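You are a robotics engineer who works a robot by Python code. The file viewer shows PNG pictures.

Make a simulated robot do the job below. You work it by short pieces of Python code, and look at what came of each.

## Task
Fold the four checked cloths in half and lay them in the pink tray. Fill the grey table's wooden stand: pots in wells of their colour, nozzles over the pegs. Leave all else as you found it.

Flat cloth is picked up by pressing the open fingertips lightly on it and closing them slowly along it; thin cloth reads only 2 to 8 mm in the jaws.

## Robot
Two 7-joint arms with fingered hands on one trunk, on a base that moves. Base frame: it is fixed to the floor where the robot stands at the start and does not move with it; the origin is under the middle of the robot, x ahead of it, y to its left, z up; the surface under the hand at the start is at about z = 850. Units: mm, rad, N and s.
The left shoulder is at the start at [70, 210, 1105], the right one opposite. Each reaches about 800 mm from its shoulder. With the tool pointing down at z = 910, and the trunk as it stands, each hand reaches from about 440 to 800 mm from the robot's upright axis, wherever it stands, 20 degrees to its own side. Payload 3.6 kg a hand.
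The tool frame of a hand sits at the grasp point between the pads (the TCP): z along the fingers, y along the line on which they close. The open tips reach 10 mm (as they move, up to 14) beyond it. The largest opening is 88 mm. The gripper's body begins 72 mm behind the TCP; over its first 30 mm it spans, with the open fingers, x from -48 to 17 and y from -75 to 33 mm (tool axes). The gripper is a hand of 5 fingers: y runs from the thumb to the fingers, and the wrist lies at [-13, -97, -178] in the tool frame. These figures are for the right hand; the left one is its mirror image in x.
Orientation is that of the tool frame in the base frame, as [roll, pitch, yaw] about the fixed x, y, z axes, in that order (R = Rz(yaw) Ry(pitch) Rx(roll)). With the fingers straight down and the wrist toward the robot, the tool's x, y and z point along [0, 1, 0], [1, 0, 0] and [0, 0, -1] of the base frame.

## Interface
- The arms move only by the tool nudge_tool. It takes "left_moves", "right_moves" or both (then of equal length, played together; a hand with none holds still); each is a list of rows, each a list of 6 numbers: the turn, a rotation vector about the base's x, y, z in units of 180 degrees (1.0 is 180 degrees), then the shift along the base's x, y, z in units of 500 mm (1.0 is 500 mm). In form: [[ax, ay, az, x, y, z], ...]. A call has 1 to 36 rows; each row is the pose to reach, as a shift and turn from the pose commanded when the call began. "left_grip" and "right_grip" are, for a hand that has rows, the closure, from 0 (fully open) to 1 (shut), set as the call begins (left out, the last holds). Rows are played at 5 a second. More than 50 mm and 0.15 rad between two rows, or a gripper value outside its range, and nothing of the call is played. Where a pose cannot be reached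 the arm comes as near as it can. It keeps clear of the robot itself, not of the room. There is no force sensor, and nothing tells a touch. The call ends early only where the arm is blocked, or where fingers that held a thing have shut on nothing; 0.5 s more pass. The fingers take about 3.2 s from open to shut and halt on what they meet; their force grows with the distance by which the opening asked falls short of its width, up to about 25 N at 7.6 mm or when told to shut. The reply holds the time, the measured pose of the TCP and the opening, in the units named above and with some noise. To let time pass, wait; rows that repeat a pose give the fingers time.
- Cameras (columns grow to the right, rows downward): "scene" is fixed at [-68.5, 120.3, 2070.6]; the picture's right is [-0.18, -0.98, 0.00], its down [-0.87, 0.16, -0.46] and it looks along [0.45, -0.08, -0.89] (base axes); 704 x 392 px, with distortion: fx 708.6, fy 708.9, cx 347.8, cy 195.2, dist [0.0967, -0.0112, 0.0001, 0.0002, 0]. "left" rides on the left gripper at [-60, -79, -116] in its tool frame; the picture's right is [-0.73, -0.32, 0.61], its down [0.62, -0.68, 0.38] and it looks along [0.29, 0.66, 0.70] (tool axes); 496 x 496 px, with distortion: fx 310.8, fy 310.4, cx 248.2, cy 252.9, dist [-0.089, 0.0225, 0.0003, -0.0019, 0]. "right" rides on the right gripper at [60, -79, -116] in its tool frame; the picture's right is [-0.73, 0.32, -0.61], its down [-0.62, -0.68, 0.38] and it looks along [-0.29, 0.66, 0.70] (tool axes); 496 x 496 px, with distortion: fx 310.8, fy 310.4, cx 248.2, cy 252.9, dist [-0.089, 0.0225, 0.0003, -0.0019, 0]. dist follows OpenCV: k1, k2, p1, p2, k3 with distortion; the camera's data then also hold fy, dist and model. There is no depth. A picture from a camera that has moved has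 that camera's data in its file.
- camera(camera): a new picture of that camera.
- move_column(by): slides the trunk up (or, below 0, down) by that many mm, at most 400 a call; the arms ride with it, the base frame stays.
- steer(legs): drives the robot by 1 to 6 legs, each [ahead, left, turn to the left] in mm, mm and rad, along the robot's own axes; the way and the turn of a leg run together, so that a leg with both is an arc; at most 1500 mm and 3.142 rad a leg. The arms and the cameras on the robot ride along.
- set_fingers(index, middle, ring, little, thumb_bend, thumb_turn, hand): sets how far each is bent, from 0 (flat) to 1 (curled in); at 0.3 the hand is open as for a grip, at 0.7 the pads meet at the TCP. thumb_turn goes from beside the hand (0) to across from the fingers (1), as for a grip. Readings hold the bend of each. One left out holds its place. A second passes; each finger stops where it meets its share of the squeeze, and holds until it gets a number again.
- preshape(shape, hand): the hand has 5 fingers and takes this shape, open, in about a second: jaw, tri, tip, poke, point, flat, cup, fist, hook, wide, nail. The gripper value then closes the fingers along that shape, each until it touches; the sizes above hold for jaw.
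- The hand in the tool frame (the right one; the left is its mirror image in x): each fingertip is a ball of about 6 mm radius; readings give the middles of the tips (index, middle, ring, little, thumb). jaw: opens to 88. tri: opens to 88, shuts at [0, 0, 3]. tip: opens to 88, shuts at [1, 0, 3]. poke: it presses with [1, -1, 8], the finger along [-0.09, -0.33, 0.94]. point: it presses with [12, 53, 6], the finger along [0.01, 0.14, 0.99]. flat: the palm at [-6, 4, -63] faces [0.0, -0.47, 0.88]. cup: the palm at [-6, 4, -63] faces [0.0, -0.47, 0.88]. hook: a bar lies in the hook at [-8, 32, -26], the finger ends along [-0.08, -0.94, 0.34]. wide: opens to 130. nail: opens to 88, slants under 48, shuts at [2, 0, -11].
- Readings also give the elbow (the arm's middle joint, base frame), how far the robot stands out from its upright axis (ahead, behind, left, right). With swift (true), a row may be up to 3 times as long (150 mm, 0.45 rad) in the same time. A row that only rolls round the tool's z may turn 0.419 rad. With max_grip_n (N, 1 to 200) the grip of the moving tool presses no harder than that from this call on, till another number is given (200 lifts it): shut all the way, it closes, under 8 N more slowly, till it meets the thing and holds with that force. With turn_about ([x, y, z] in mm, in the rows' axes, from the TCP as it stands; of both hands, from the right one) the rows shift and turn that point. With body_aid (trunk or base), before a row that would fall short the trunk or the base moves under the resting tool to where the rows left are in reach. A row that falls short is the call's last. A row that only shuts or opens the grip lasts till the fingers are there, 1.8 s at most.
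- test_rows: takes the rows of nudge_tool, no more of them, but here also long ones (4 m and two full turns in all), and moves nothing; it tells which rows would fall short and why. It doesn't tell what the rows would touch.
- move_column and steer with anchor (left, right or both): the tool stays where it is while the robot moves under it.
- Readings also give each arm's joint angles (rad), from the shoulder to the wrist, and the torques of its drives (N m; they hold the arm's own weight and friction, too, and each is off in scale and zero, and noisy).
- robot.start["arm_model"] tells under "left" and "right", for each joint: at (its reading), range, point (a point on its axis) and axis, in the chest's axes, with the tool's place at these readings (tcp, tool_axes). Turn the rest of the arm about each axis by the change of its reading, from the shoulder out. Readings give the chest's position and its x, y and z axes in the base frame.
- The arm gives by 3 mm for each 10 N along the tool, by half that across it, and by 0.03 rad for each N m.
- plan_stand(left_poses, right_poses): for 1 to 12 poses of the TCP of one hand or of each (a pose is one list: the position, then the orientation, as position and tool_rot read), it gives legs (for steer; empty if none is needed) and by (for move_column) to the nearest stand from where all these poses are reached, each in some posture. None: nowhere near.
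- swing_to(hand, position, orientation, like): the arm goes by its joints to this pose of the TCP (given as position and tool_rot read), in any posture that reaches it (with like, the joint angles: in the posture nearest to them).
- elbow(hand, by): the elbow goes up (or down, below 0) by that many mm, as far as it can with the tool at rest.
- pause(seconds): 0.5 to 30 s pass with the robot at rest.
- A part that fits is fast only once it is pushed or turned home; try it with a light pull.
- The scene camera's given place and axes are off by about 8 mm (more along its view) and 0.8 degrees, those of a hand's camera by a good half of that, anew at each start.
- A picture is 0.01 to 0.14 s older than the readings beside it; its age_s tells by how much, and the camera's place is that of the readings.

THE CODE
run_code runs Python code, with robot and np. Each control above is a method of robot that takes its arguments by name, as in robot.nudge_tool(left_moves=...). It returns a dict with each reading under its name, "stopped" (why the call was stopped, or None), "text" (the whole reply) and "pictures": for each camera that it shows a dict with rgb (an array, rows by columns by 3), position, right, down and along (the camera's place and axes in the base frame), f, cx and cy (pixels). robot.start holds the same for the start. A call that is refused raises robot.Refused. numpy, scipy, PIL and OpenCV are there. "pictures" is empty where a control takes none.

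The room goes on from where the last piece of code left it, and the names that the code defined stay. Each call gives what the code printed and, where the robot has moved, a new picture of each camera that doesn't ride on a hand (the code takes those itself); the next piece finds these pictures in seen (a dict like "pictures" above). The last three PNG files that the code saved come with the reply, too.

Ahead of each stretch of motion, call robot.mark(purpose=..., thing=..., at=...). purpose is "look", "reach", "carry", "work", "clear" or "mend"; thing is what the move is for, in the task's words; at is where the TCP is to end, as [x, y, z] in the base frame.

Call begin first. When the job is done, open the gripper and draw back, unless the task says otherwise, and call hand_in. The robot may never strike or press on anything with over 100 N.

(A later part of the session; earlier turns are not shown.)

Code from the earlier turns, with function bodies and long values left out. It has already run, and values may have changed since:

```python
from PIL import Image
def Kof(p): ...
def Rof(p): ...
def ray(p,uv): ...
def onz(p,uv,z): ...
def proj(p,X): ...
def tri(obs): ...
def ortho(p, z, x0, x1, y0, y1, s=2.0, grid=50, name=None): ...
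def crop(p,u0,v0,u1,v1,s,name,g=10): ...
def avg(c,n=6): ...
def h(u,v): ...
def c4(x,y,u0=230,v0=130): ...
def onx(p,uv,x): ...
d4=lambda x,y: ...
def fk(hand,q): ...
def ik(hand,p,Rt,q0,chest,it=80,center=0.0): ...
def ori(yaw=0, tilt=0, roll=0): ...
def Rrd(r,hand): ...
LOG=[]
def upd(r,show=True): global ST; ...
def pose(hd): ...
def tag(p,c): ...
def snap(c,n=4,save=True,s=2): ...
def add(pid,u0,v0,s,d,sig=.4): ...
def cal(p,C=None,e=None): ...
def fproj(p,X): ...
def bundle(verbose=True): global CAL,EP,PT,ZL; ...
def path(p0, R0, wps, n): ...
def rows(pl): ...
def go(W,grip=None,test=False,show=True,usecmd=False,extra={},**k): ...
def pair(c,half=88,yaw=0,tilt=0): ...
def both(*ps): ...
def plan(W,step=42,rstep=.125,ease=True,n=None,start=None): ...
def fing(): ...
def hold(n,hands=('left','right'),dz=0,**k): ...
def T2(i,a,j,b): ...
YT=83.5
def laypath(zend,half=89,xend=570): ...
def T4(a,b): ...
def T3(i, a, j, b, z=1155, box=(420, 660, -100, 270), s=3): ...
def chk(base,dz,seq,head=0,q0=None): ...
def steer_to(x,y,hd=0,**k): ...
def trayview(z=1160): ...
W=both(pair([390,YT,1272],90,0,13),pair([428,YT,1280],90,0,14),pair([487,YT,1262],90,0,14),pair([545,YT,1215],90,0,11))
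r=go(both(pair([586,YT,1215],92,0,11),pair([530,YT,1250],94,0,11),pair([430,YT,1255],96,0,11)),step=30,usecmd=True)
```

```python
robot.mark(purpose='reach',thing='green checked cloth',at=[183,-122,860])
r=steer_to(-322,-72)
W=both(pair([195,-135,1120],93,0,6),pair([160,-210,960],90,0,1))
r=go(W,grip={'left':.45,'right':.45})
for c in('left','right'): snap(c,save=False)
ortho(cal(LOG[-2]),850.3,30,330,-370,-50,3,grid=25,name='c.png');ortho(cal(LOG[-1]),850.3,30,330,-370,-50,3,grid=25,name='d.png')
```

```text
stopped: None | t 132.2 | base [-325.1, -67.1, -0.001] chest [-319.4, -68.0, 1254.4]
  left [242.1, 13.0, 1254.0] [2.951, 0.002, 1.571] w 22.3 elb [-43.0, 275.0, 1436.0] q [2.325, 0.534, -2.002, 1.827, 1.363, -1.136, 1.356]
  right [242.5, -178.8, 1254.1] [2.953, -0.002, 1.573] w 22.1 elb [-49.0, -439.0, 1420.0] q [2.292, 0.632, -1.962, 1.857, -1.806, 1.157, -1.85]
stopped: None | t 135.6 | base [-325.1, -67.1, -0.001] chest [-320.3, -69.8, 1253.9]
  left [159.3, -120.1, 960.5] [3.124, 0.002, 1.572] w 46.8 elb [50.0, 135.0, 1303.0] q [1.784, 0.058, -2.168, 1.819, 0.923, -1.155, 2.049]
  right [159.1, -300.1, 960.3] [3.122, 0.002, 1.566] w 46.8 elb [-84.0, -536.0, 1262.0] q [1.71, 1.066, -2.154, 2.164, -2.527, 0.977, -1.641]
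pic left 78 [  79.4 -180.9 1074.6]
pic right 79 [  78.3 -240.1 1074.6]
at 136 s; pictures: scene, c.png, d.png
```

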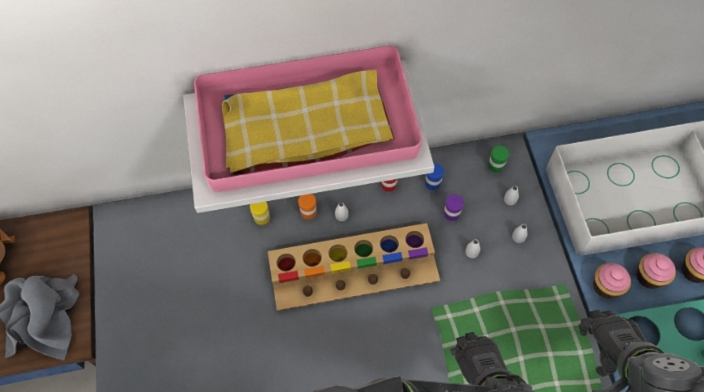

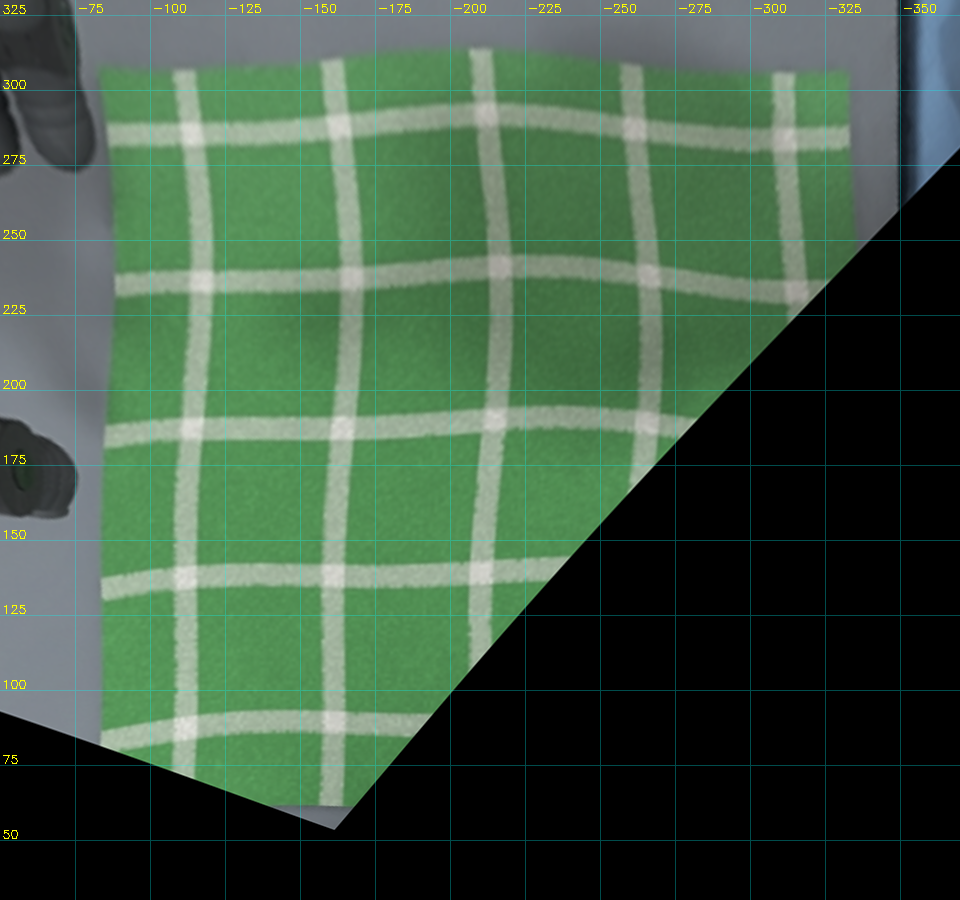

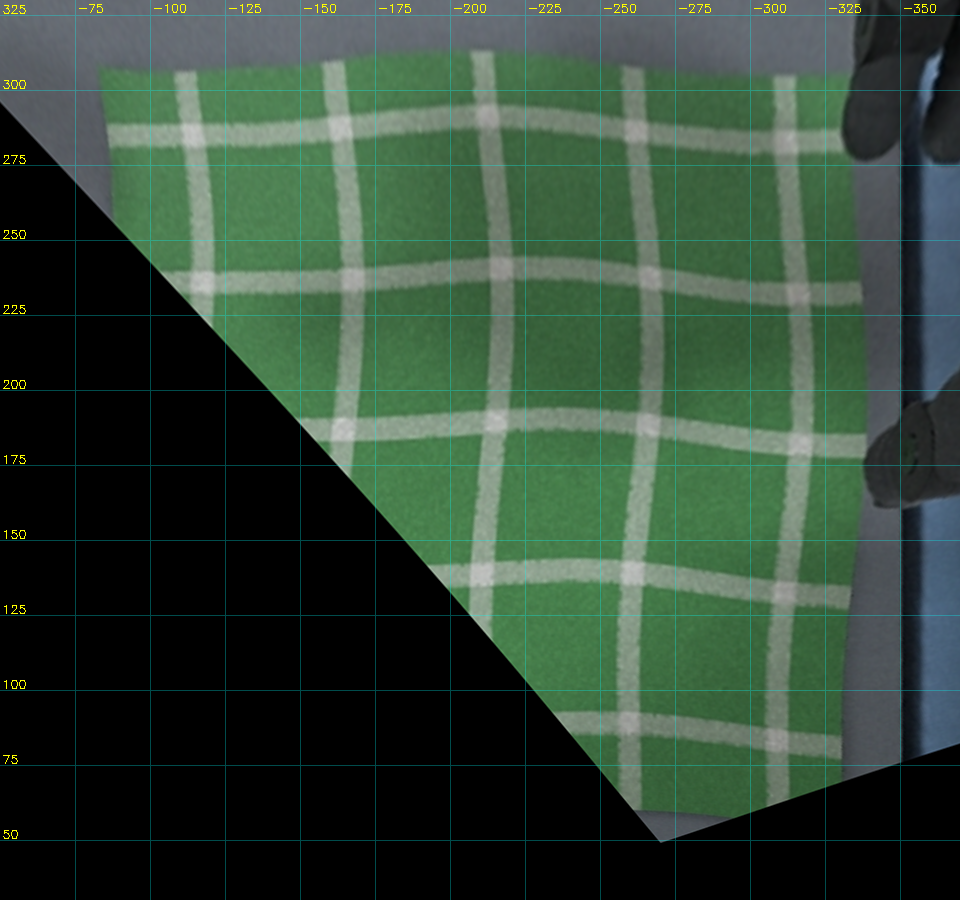

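```python
robot.mark(purpose='reach',thing='green checked cloth',at=[184,-122,856])
r=go(both(pair([180,-212,900],90,-.7,.8),pair([183.5,-212,874],90,-.7,.8),pair([183.5,-212,855.9],90,-.7,.8)),step=20,usecmd=True)
fing()
robot.mark(purpose='work',thing='green checked cloth',at=[184,-122,860])
r=hold(9,dz=-.3,left_grip=1,right_grip=1)
fing()
for c in('left','right'): snap(c)
a=ortho(cal(LOG[-2]),850.3,30,330,-370,-50,2.2,grid=25);b=ortho(cal(LOG[-1]),850.3,30,330,-370,-50,2.2,grid=25)
Image.fromarray(np.hstack([a,b])).save('o.png')
```

```text
stopped: None | t 137.5 | base [-325.1, -67.1, -0.001] chest [-322.5, -68.9, 1255.3]
  left [183.4, -121.9, 860.5] [3.129, -0.002, 1.555] w 46.8 elb [46.0, 142.0, 1185.0] q [1.386, 0.086, -2.068, 1.525, 0.649, -1.145, 1.868]
  right [181.4, -301.1, 860.3] [3.128, 0.002, 1.559] w 46.8 elb [-56.0, -509.0, 1205.0] q [1.395, 0.927, -2.087, 1.876, -2.74, 0.84, -1.529]
left tips [[-5.6, 29.6, 3.1], [9.2, 30.3, 3.2], [22.8, 30.7, 0.8], [35.8, 32.5, -10.5], [-0.3, -30.3, 2.2]] bend [0.48, 0.48, 0.48, 0.47, 0.5, 1.0] tq [8.96, -1.06, 3.31, 0.71, 0.25, 0.19, -0.15]
    world z [857.76 857.7  860.13 871.48 857.92]
right tips [[5.0, 30.2, 3.2], [-9.1, 30.1, 3.2], [-22.9, 30.0, 0.1], [-35.6, 31.3, -9.9], [0.0, -30.6, 3.1]] bend [0.48, 0.48, 0.48, 0.48, 0.49, 1.0] tq [8.38, 0.49, 2.35, 0.34, 0.09, 0.04, -0.07]
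    world z [857.5  857.53 860.65 870.7  856.78]
stopped: None | t 141.2 | base [-325.1, -67.1, -0.001] chest [-322.6, -68.8, 1255.2]
  left [184.9, -122.6, 862.0] [3.124, 0.002, 1.555] w 0.5 elb [46.0, 142.0, 1186.0] q [1.388, 0.086, -2.066, 1.525, 0.646, -1.143, 1.869]
  right [182.4, -300.3, 860.6] [3.121, 0.002, 1.56] w 0.7 elb [-56.0, -509.0, 1204.0] q [1.391, 0.927, -2.082, 1.874, -2.749, 0.84, -1.524]
left tips [[-6.3, 1.8, 2.9], [9.6, 3.5, 2.0], [24.4, -1.5, 0.0], [35.0, -0.2, -10.0], [-1.2, -7.0, 1.0]] bend [0.7, 0.71, 0.72, 0.72, 0.66, 1.0] tq [7.11, 0.59, 0.83, 0.92, 0.96, 0.06, -0.27]
    world z [859.14 860.04 861.92 871.92 860.88]
right tips [[5.8, 1.3, 2.5], [-10.1, 5.9, 1.5], [-23.2, -1.9, 0.2], [-36.3, 0.5, -9.6], [1.6, -7.1, 1.4]] bend [0.7, 0.7, 0.72, 0.72, 0.65, 1.0] tq [7.55, 1.52, 1.1, 0.02, 0.37, 0.4, -0.05]
    world z [858.12 859.24 860.41 870.28 859.05]
pic left 80 [ 104.3 -181.8  976.1]
pic right 81 [ 101.7 -240.   975. ]
at 141 s; pictures: scene, left.png, right.png, o.png
```

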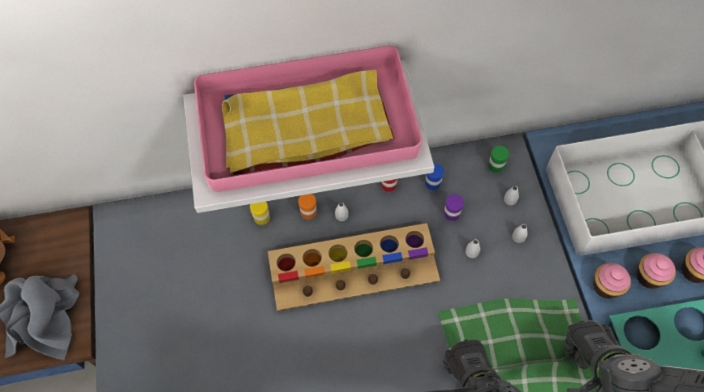

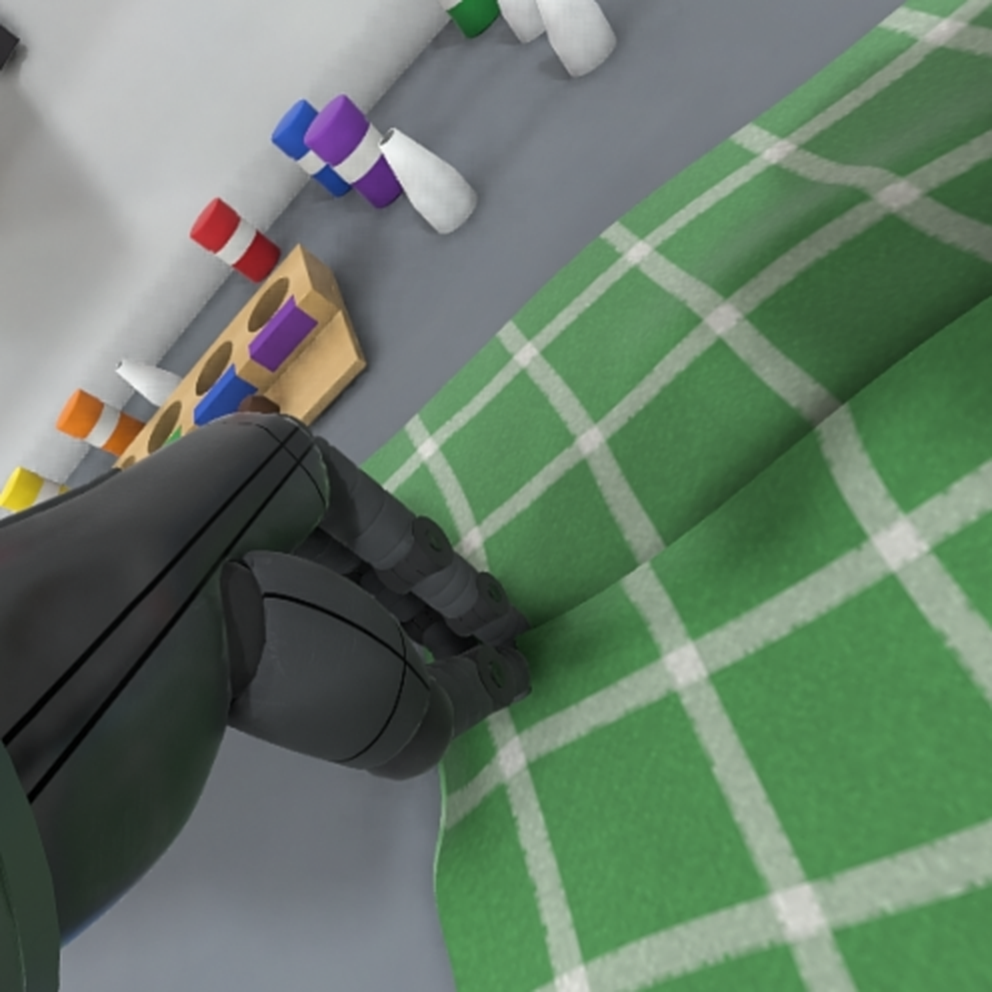

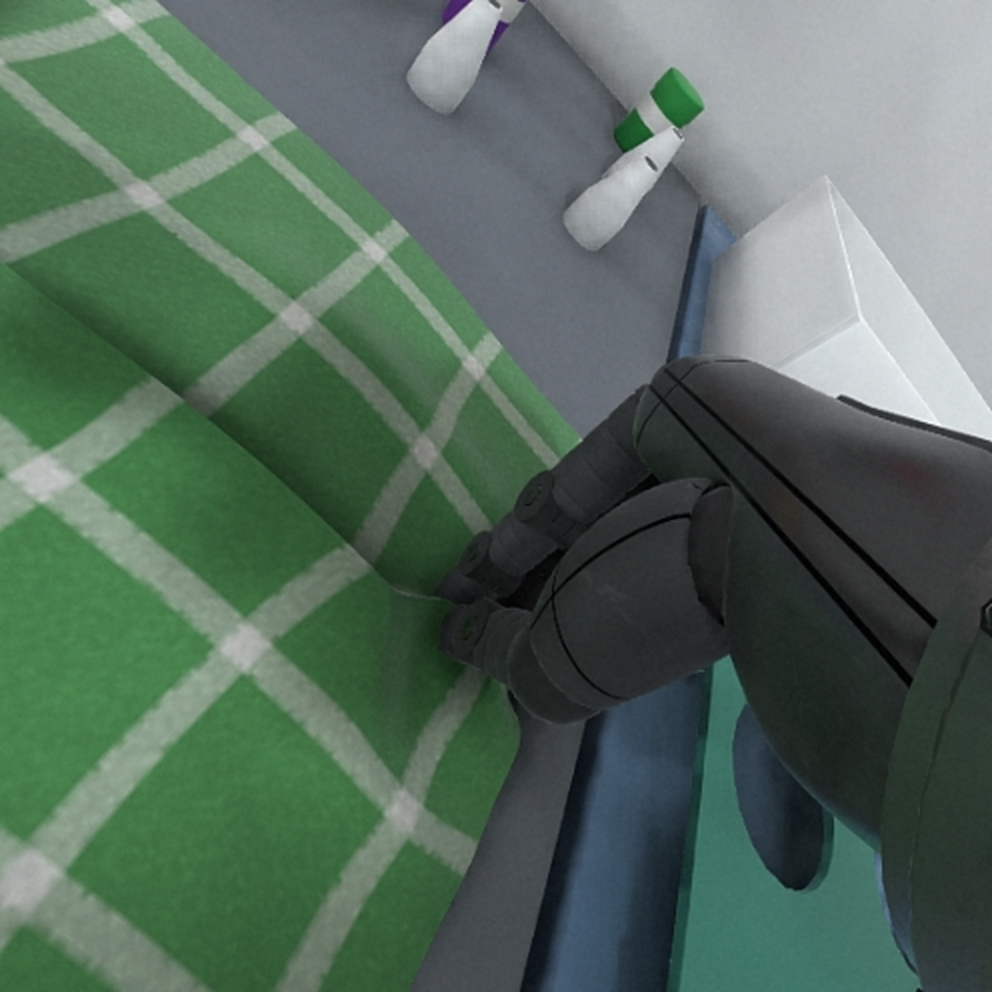

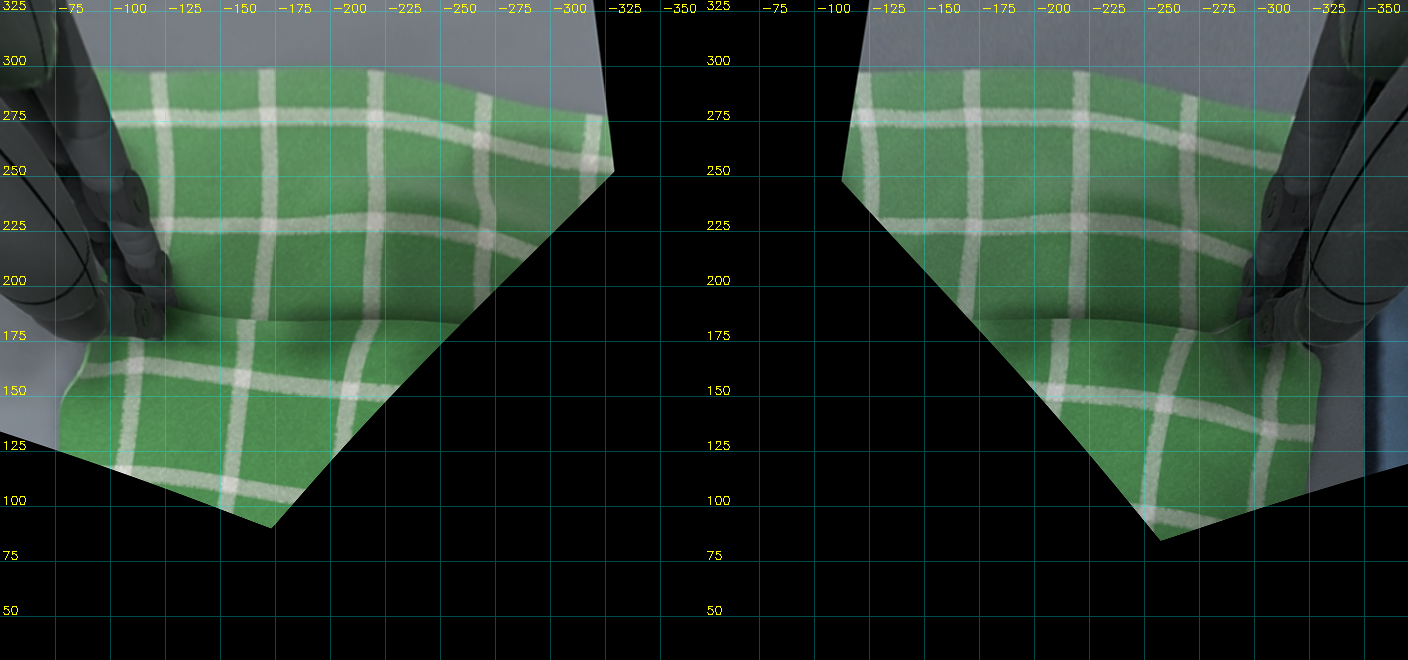

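```python
robot.mark(purpose='work',thing='green checked cloth',at=[184,-122,1000])
r=go(both(pair([184,-211,910],90,-.5,1)),step=14,usecmd=True)
for c in('left','right'): snap(c,s=1)
```

```text
stopped: None | t 142.8 | base [-325.1, -67.1, -0.001] chest [-320.2, -69.8, 1254.6]
  left [184.1, -122.2, 911.6] [3.128, 0.0, 1.564] w 0.0 elb [52.0, 154.0, 1218.0] q [1.491, 0.126, -2.014, 1.646, 0.733, -1.22, 1.848]
  right [182.0, -300.1, 910.9] [3.126, 0.002, 1.558] w 0.0 elb [-66.0, -521.0, 1230.0] q [1.513, 0.991, -2.068, 1.995, -2.616, 0.911, -1.62]
pic left 82 [ 104.1 -182.4 1025.8]
pic right 83 [ 102.1 -239.6 1025.6]
at 143 s; pictures: scene, left.png, right.png
```

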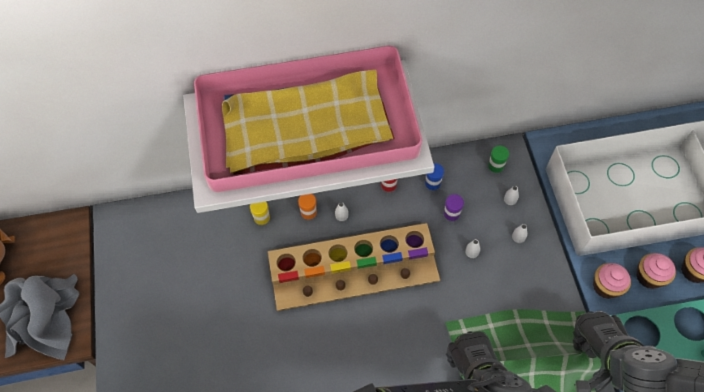

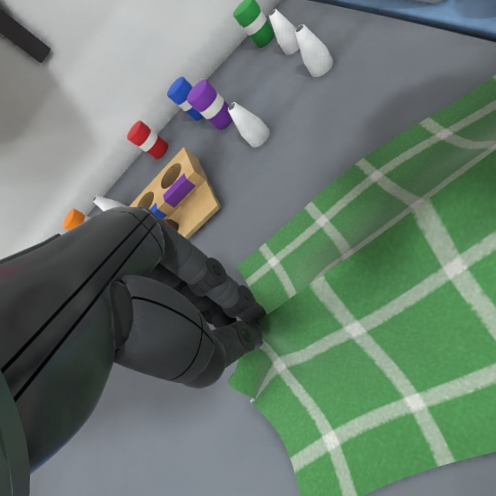

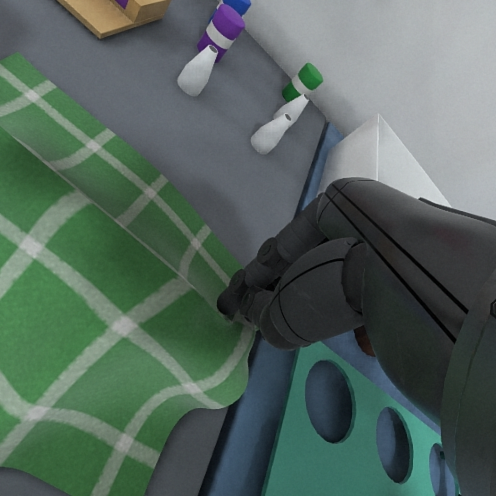

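```python
fing()
crop(LOG[83],100,200,330,450,4,'c.png',0)
snap('right',save=False);crop(LOG[-1],0,0,496,496,2,'d.png',0)
def T1(i,a,j,b): return tri([(cal(LOG[i]),a),(cal(LOG[j]),b)])
print(T1(82,(455,267),83,(32,246)))
```

```text
left tips [[-6.3, 1.8, 2.9], [9.8, 2.7, 1.2], [24.4, -1.5, 0.0], [35.0, -0.2, -10.0], [0.7, -6.1, -0.1]] bend [0.7, 0.72, 0.72, 0.72, 0.66, 1.0] tq [14.01, 2.12, 4.65, -0.2, -0.25, -0.79, -0.3]
    world z [908.72 910.44 911.58 921.6  911.62]
right tips [[4.4, -2.5, 2.6], [-10.1, 2.7, 1.6], [-23.2, -1.9, 0.2], [-36.3, 0.5, -9.6], [-1.5, 4.1, -3.4]] bend [0.72, 0.71, 0.72, 0.72, 0.71, 1.0] tq [12.9, 1.87, 5.01, -0.37, -0.33, 0.64, -0.14]
    world z [908.25 909.36 910.72 920.58 914.37]
pic right 84 [ 102.1 -239.6 1025.6]
(array([ 154.33, -212.55,  894.2 ]), [0.1, 0.1])
at 143 s; pictures: c.png, d.png
```

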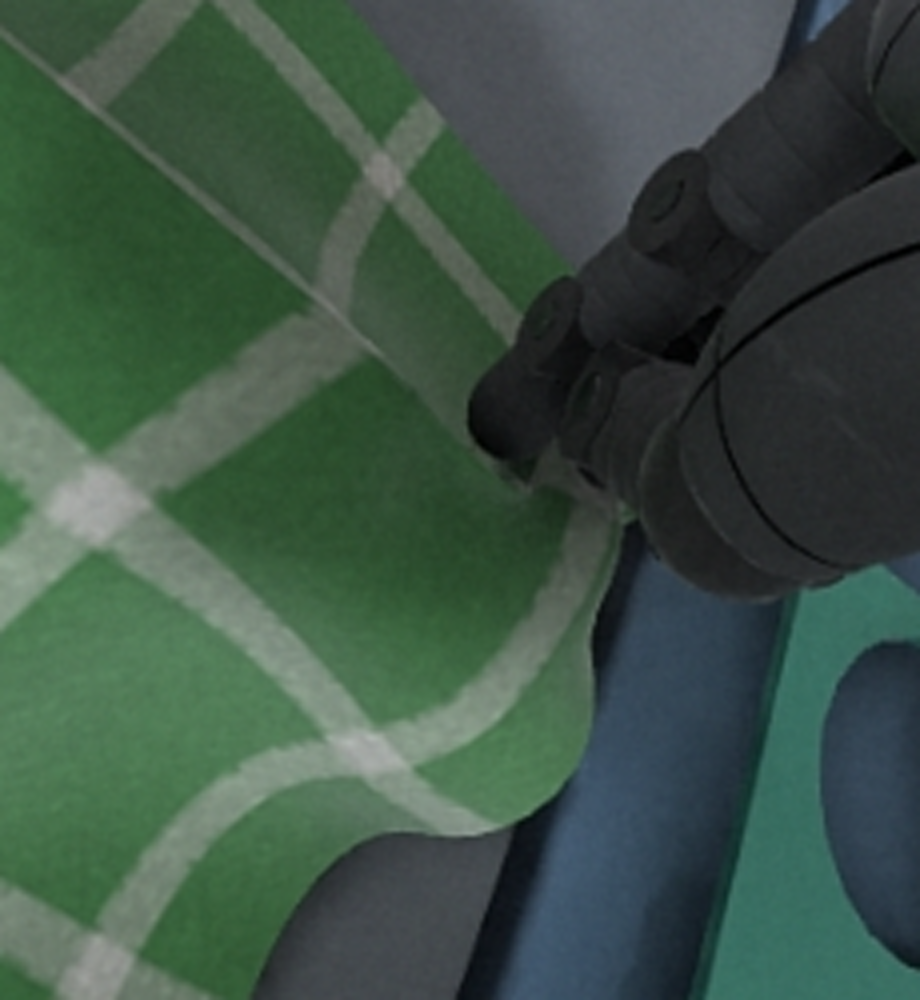

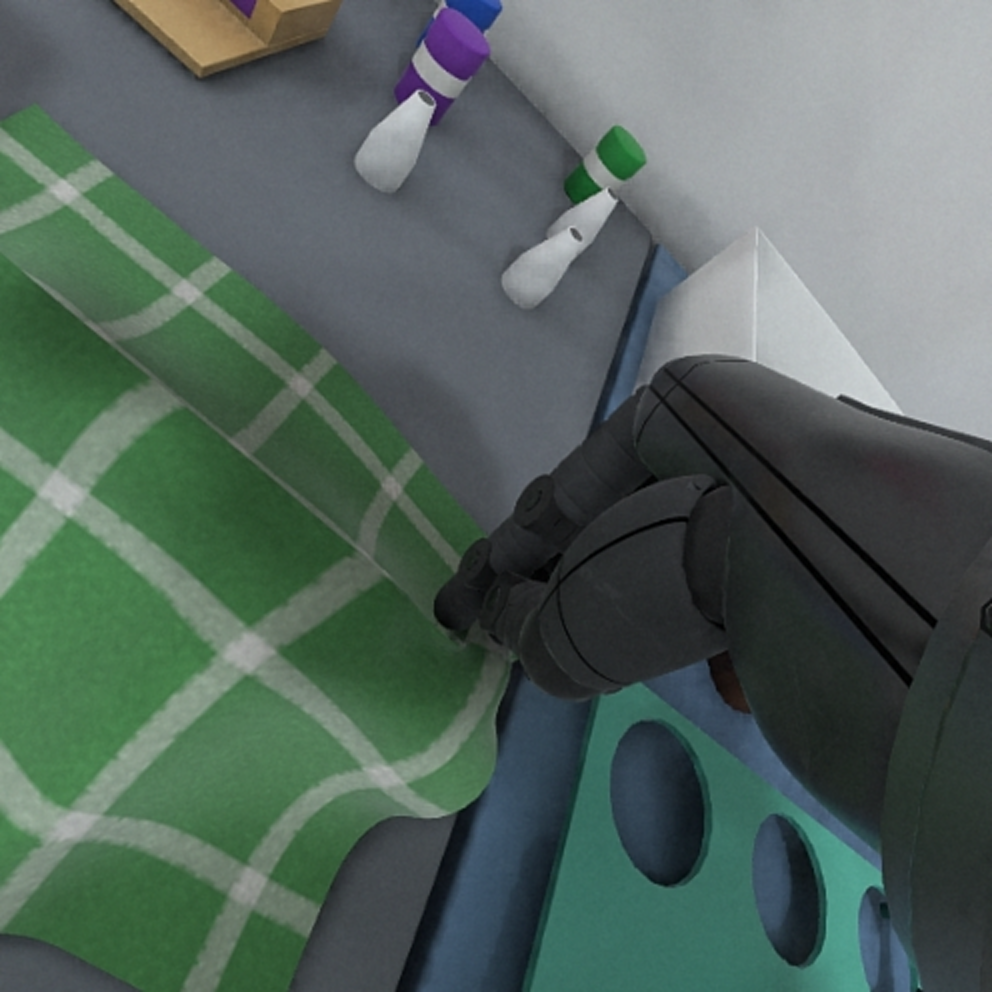

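```python
robot.mark(purpose='carry',thing='green checked cloth',at=[582,173,1188])
W=both(pair([184,-205,1000],89.5,0,2),pair([180,-150,1120],89.5,0,7),pair([176,-75,1242],89.5,0,11))
r=go(W,step=26,usecmd=True)
for c in('left','right'): snap(c)
```

```text
stopped: None | t 146.6 | base [-325.1, -67.1, -0.001] chest [-320.8, -68.3, 1254.2]
  left [175.7, 15.0, 1242.7] [2.951, -0.002, 1.568] w 0.0 elb [-69.0, 294.0, 1449.0] q [2.431, 0.6, -2.026, 2.093, 1.354, -1.18, 1.529]
  right [175.0, -163.5, 1243.0] [2.95, 0.002, 1.569] w 0.0 elb [-70.0, -443.0, 1439.0] q [2.405, 0.648, -1.997, 2.108, -1.805, 1.21, -1.637]
pic left 85 [  77.07  -45.38 1340.93]
pic right 86 [  75.6 -103.8 1341.8]
at 147 s; pictures: scene, left.png, right.png
```

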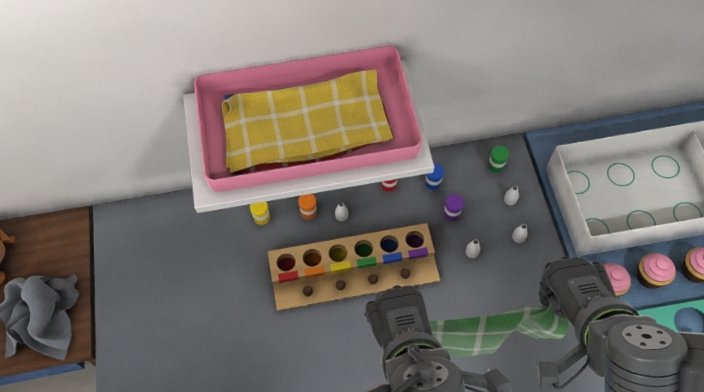

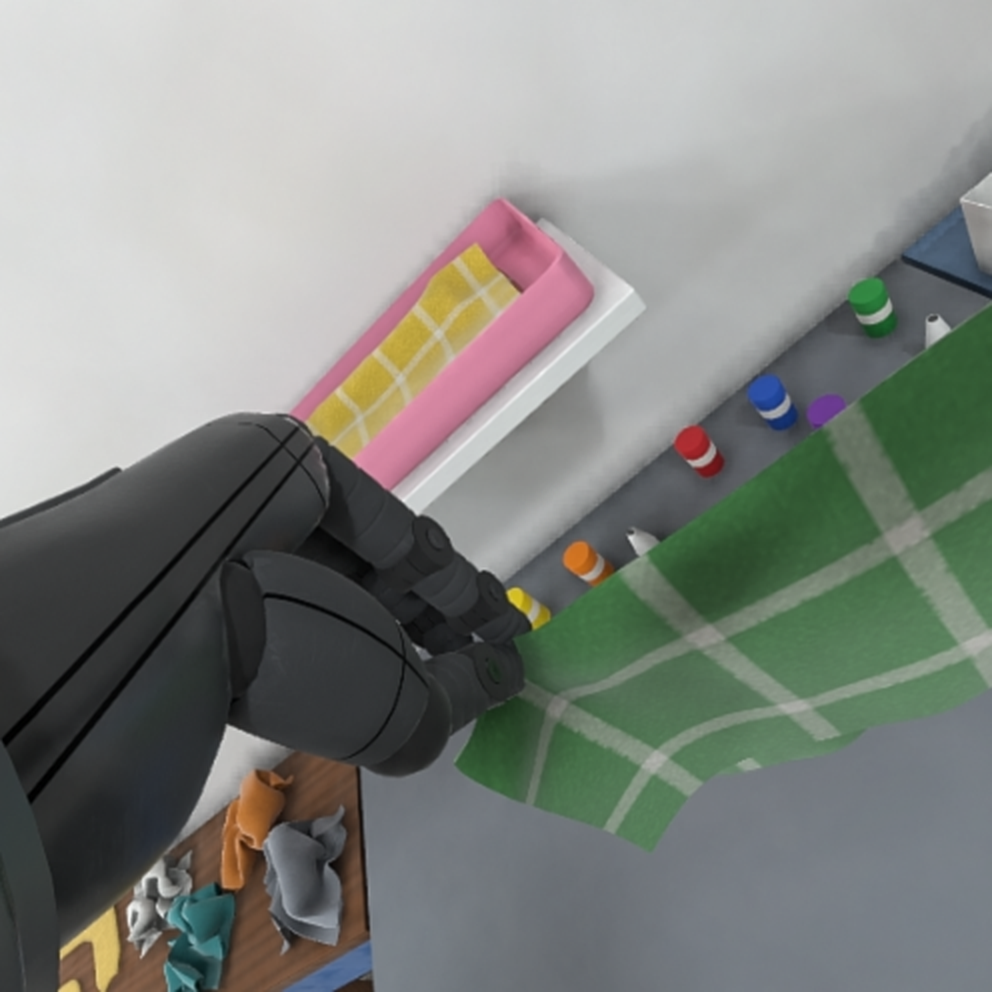

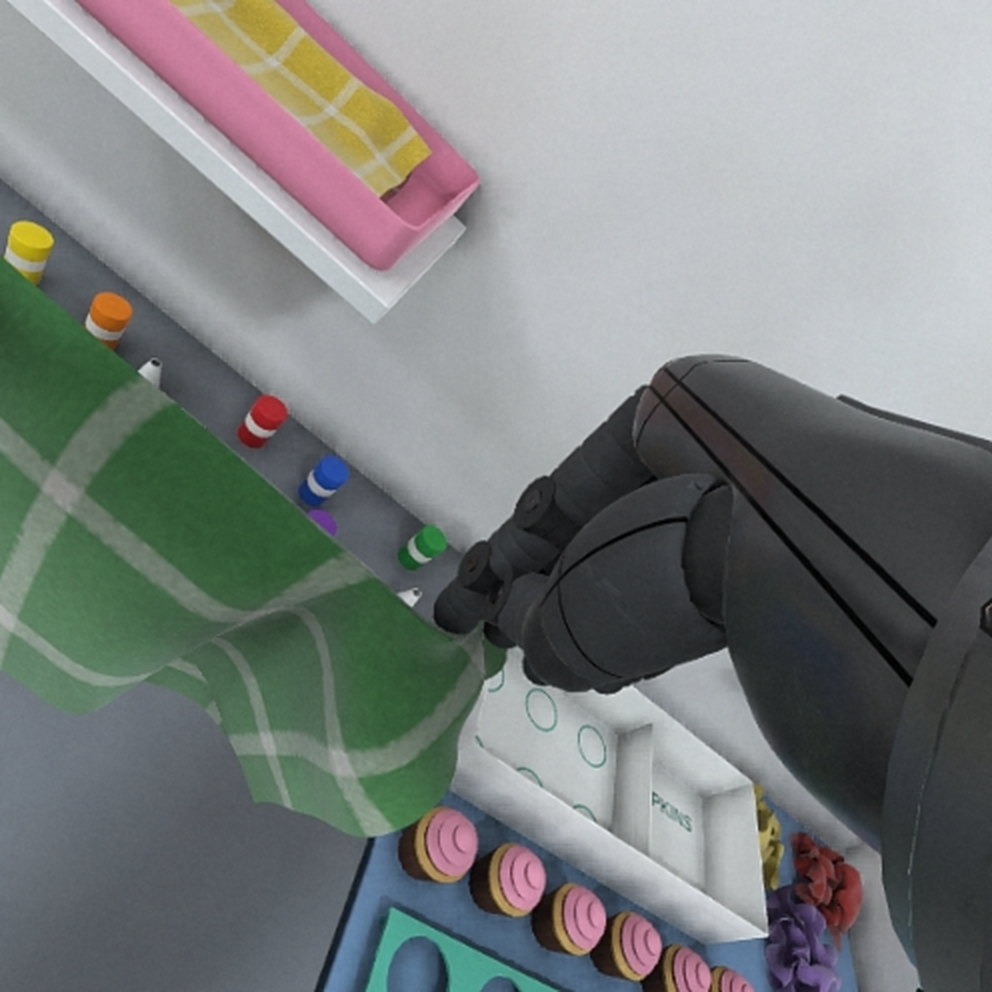

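```python
r=steer_to(-135,92)
p=snap('right',save=False);crop(p,0,100,330,450,3,'c.png',0)
p=snap('scene',save=False);crop(p,170,30,470,300,4,'d.png',0)
fing()
```

```text
stopped: None | t 149.4 | base [-136.5, 87.0, 0.002] chest [-136.6, 86.0, 1254.3]
  left [358.8, 169.1, 1244.9] [2.948, -0.003, 1.568] w 0.0 elb [118.0, 450.0, 1449.0] q [2.433, 0.602, -2.025, 2.096, 1.356, -1.182, 1.531]
  right [358.9, -8.9, 1244.7] [2.946, 0.0, 1.569] w 0.0 elb [117.0, -286.0, 1440.0] q [2.407, 0.648, -1.997, 2.11, -1.806, 1.21, -1.635]
pic right 87 [ 264.25   53.72 1341.5 ]
pic scene 88 [ -68.5  120.3 2070.6]
left tips [[-6.3, 1.8, 2.9], [9.8, 2.7, 1.2], [24.4, -1.5, 0.0], [35.0, -0.2, -10.0], [0.7, -6.1, -0.1]] bend [0.7, 0.72, 0.72, 0.72, 0.66, 1.0] tq [9.06, -0.71, 3.98, -3.12, -0.69, -0.3, -0.2]
    world z [1242.38 1244.27 1244.68 1254.78 1243.83]
right tips [[5.1, -4.8, 1.2], [-9.9, 1.7, 1.4], [-23.2, -1.9, 0.2], [-36.3, 0.5, -9.6], [-1.4, 6.8, -4.1]] bend [0.73, 0.71, 0.72, 0.72, 0.75, 1.0] tq [11.17, -1.44, 4.11, -3.3, -0.56, 0.26, -0.04]
    world z [1242.59 1243.66 1244.13 1254.21 1250.04]
at 153 s; pictures: scene, c.png, d.png
```

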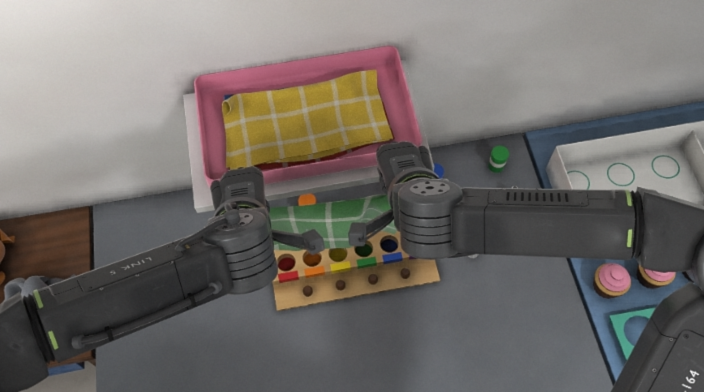

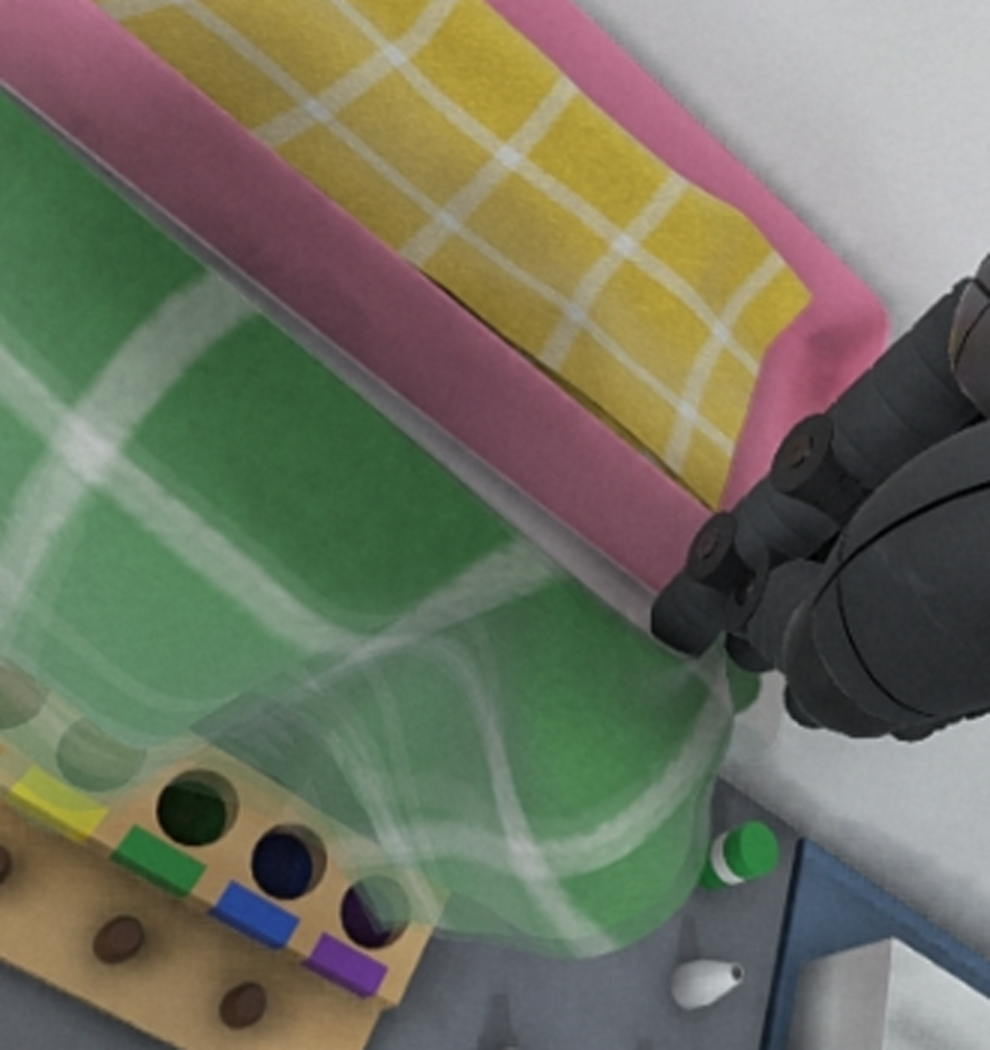

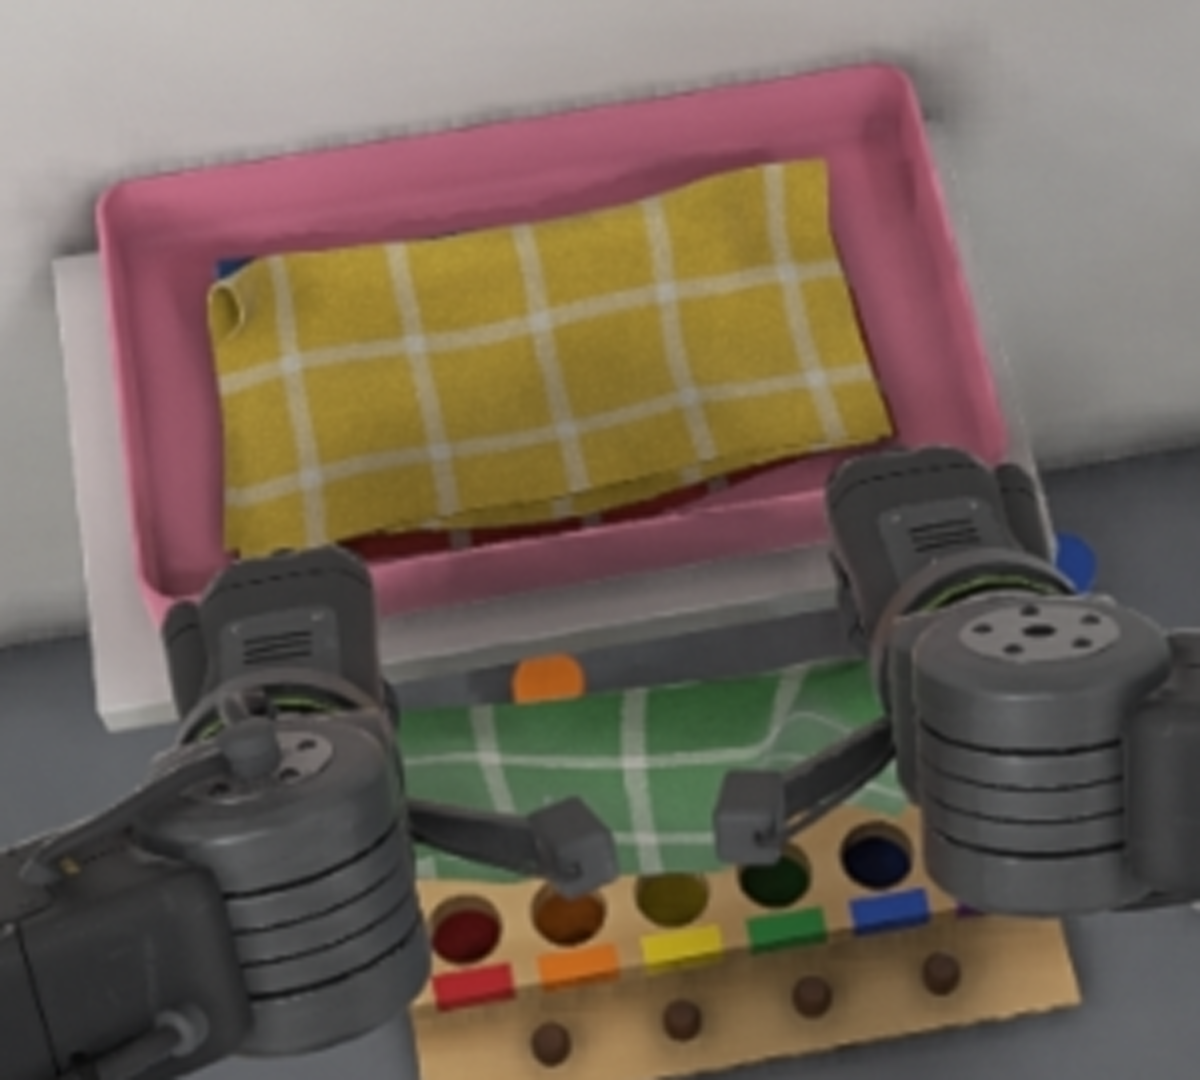

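```python
W=both(pair([388,YT,1280],89,0,13),pair([430,YT,1290],89,0,14),pair([490,YT,1270],89,0,14),pair([548,YT,1222],89,0,11))
r=go(W,step=20)
for c in('left','right'): snap(c)
snap('scene',save=False)
ortho(cal(LOG[-1]),1167,420,660,-100,270,3,name='o.png',grid=25)
```

```text
stopped: None | t 155.6 | base [-136.2, 87.2, 0.002] chest [-131.4, 88.6, 1253.9]
  left [552.2, 174.8, 1220.4] [2.951, 0.002, 1.567] w 0.0 elb [198.0, 380.0, 1391.0] q [2.093, 0.353, -2.03, 1.295, 1.4, -0.953, 1.066]
  right [552.0, -2.6, 1220.4] [2.95, 0.002, 1.572] w 0.0 elb [198.0, -208.0, 1388.0] q [2.082, 0.367, -2.009, 1.302, -1.763, 0.965, -2.08]
pic left 89 [ 453.5  114.7 1319. ]
pic right 90 [ 452.3   56.9 1319.1]
pic scene 91 [ -68.5  120.3 2070.6]
at 156 s; pictures: scene, left.png, right.png, o.png
```

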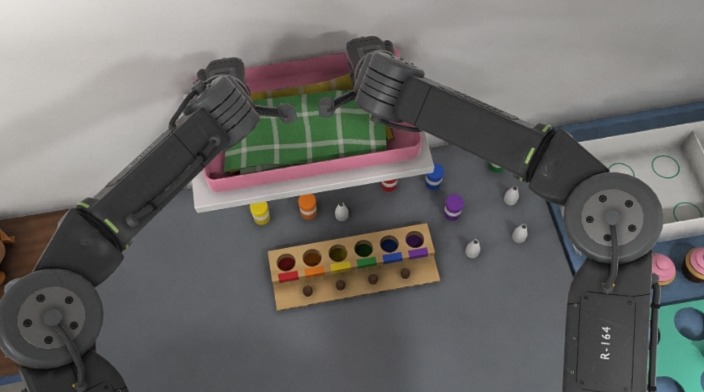

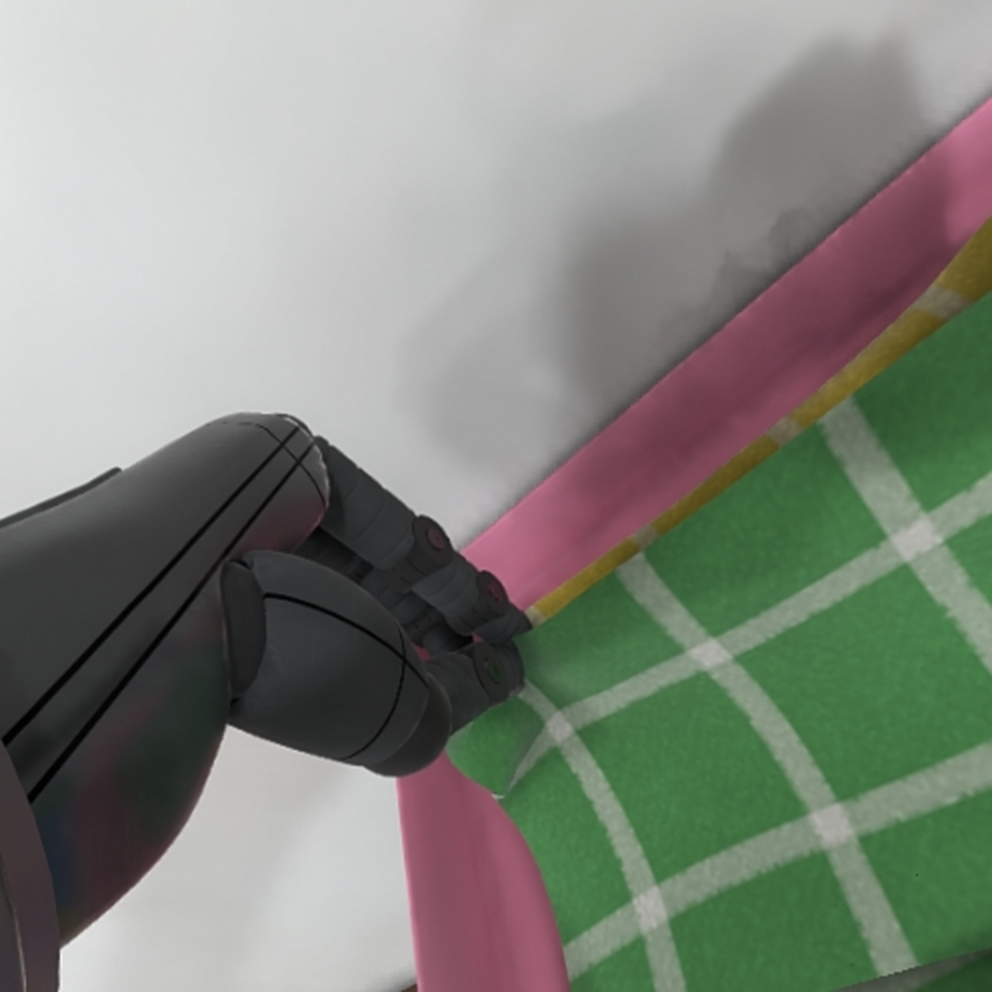

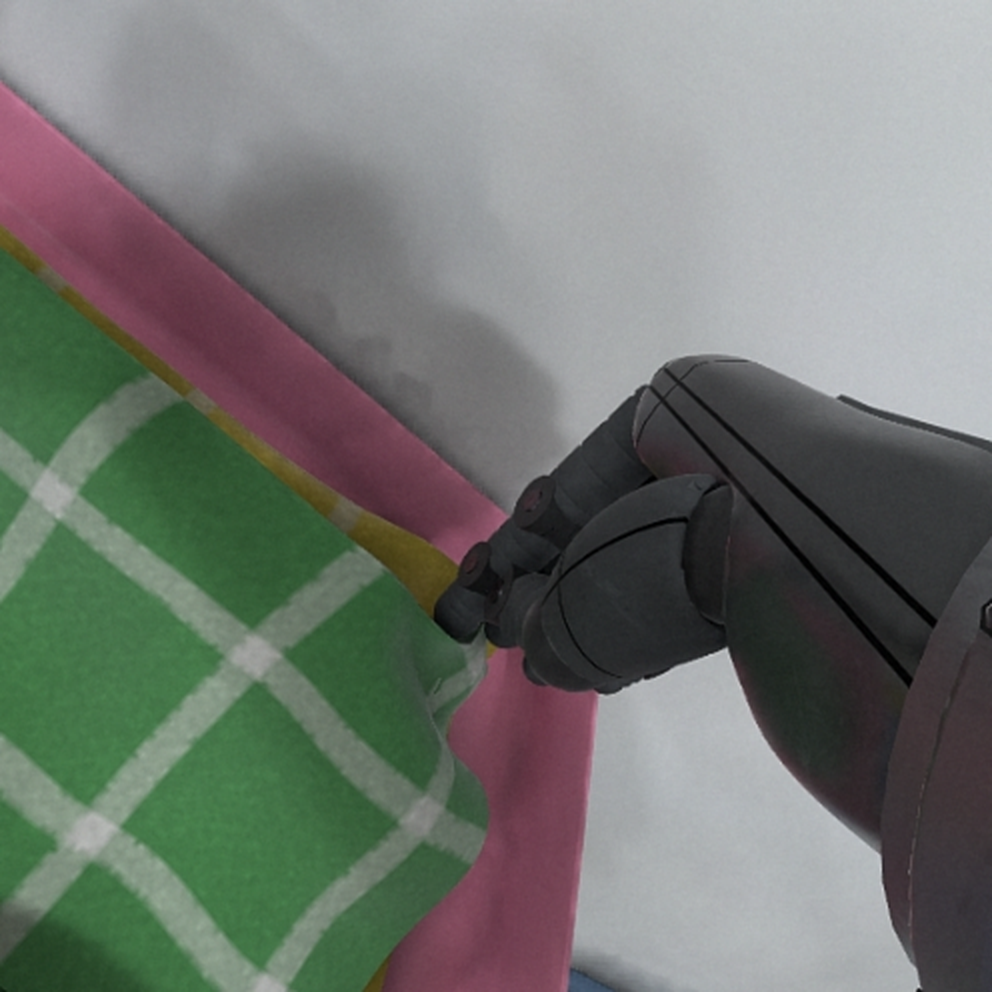

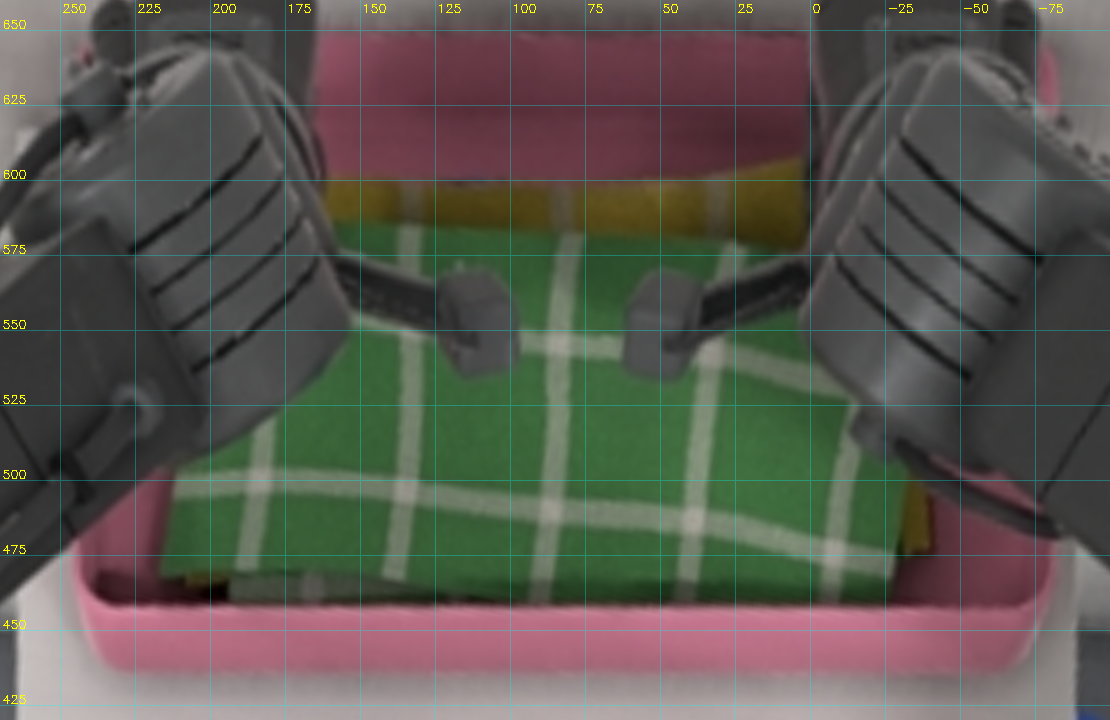

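```python
O=ori(0,10)
W={'left':[([572,173,1204],O),([584,172,1188],O)],'right':[([575,-7,1204],O),([590,-10,1190],O)]}
r=go(W,step=12)
for c in('left','right'): snap(c)
snap('scene',save=False)
ortho(cal(LOG[-1]),1167,420,660,-100,270,3,name='o.png',grid=25)
```

```text
stopped: None | t 157.3 | base [-136.2, 87.2, 0.002] chest [-131.4, 88.4, 1254.0]
  left [583.9, 170.7, 1188.1] [2.967, 0.003, 1.575] w 0.0 elb [216.0, 355.0, 1366.0] q [1.993, 0.267, -2.046, 1.107, 1.431, -0.894, 0.991]
  right [590.3, -9.2, 1189.9] [2.972, -0.002, 1.569] w 0.0 elb [217.0, -185.0, 1358.0] q [1.963, 0.291, -1.995, 1.07, -1.716, 0.909, -2.22]
pic left 92 [ 487.1  110.  1288.2]
pic right 93 [ 493.   50. 1291.]
pic scene 94 [ -68.5  120.3 2070.6]
at 157 s; pictures: scene, left.png, right.png, o.png
```

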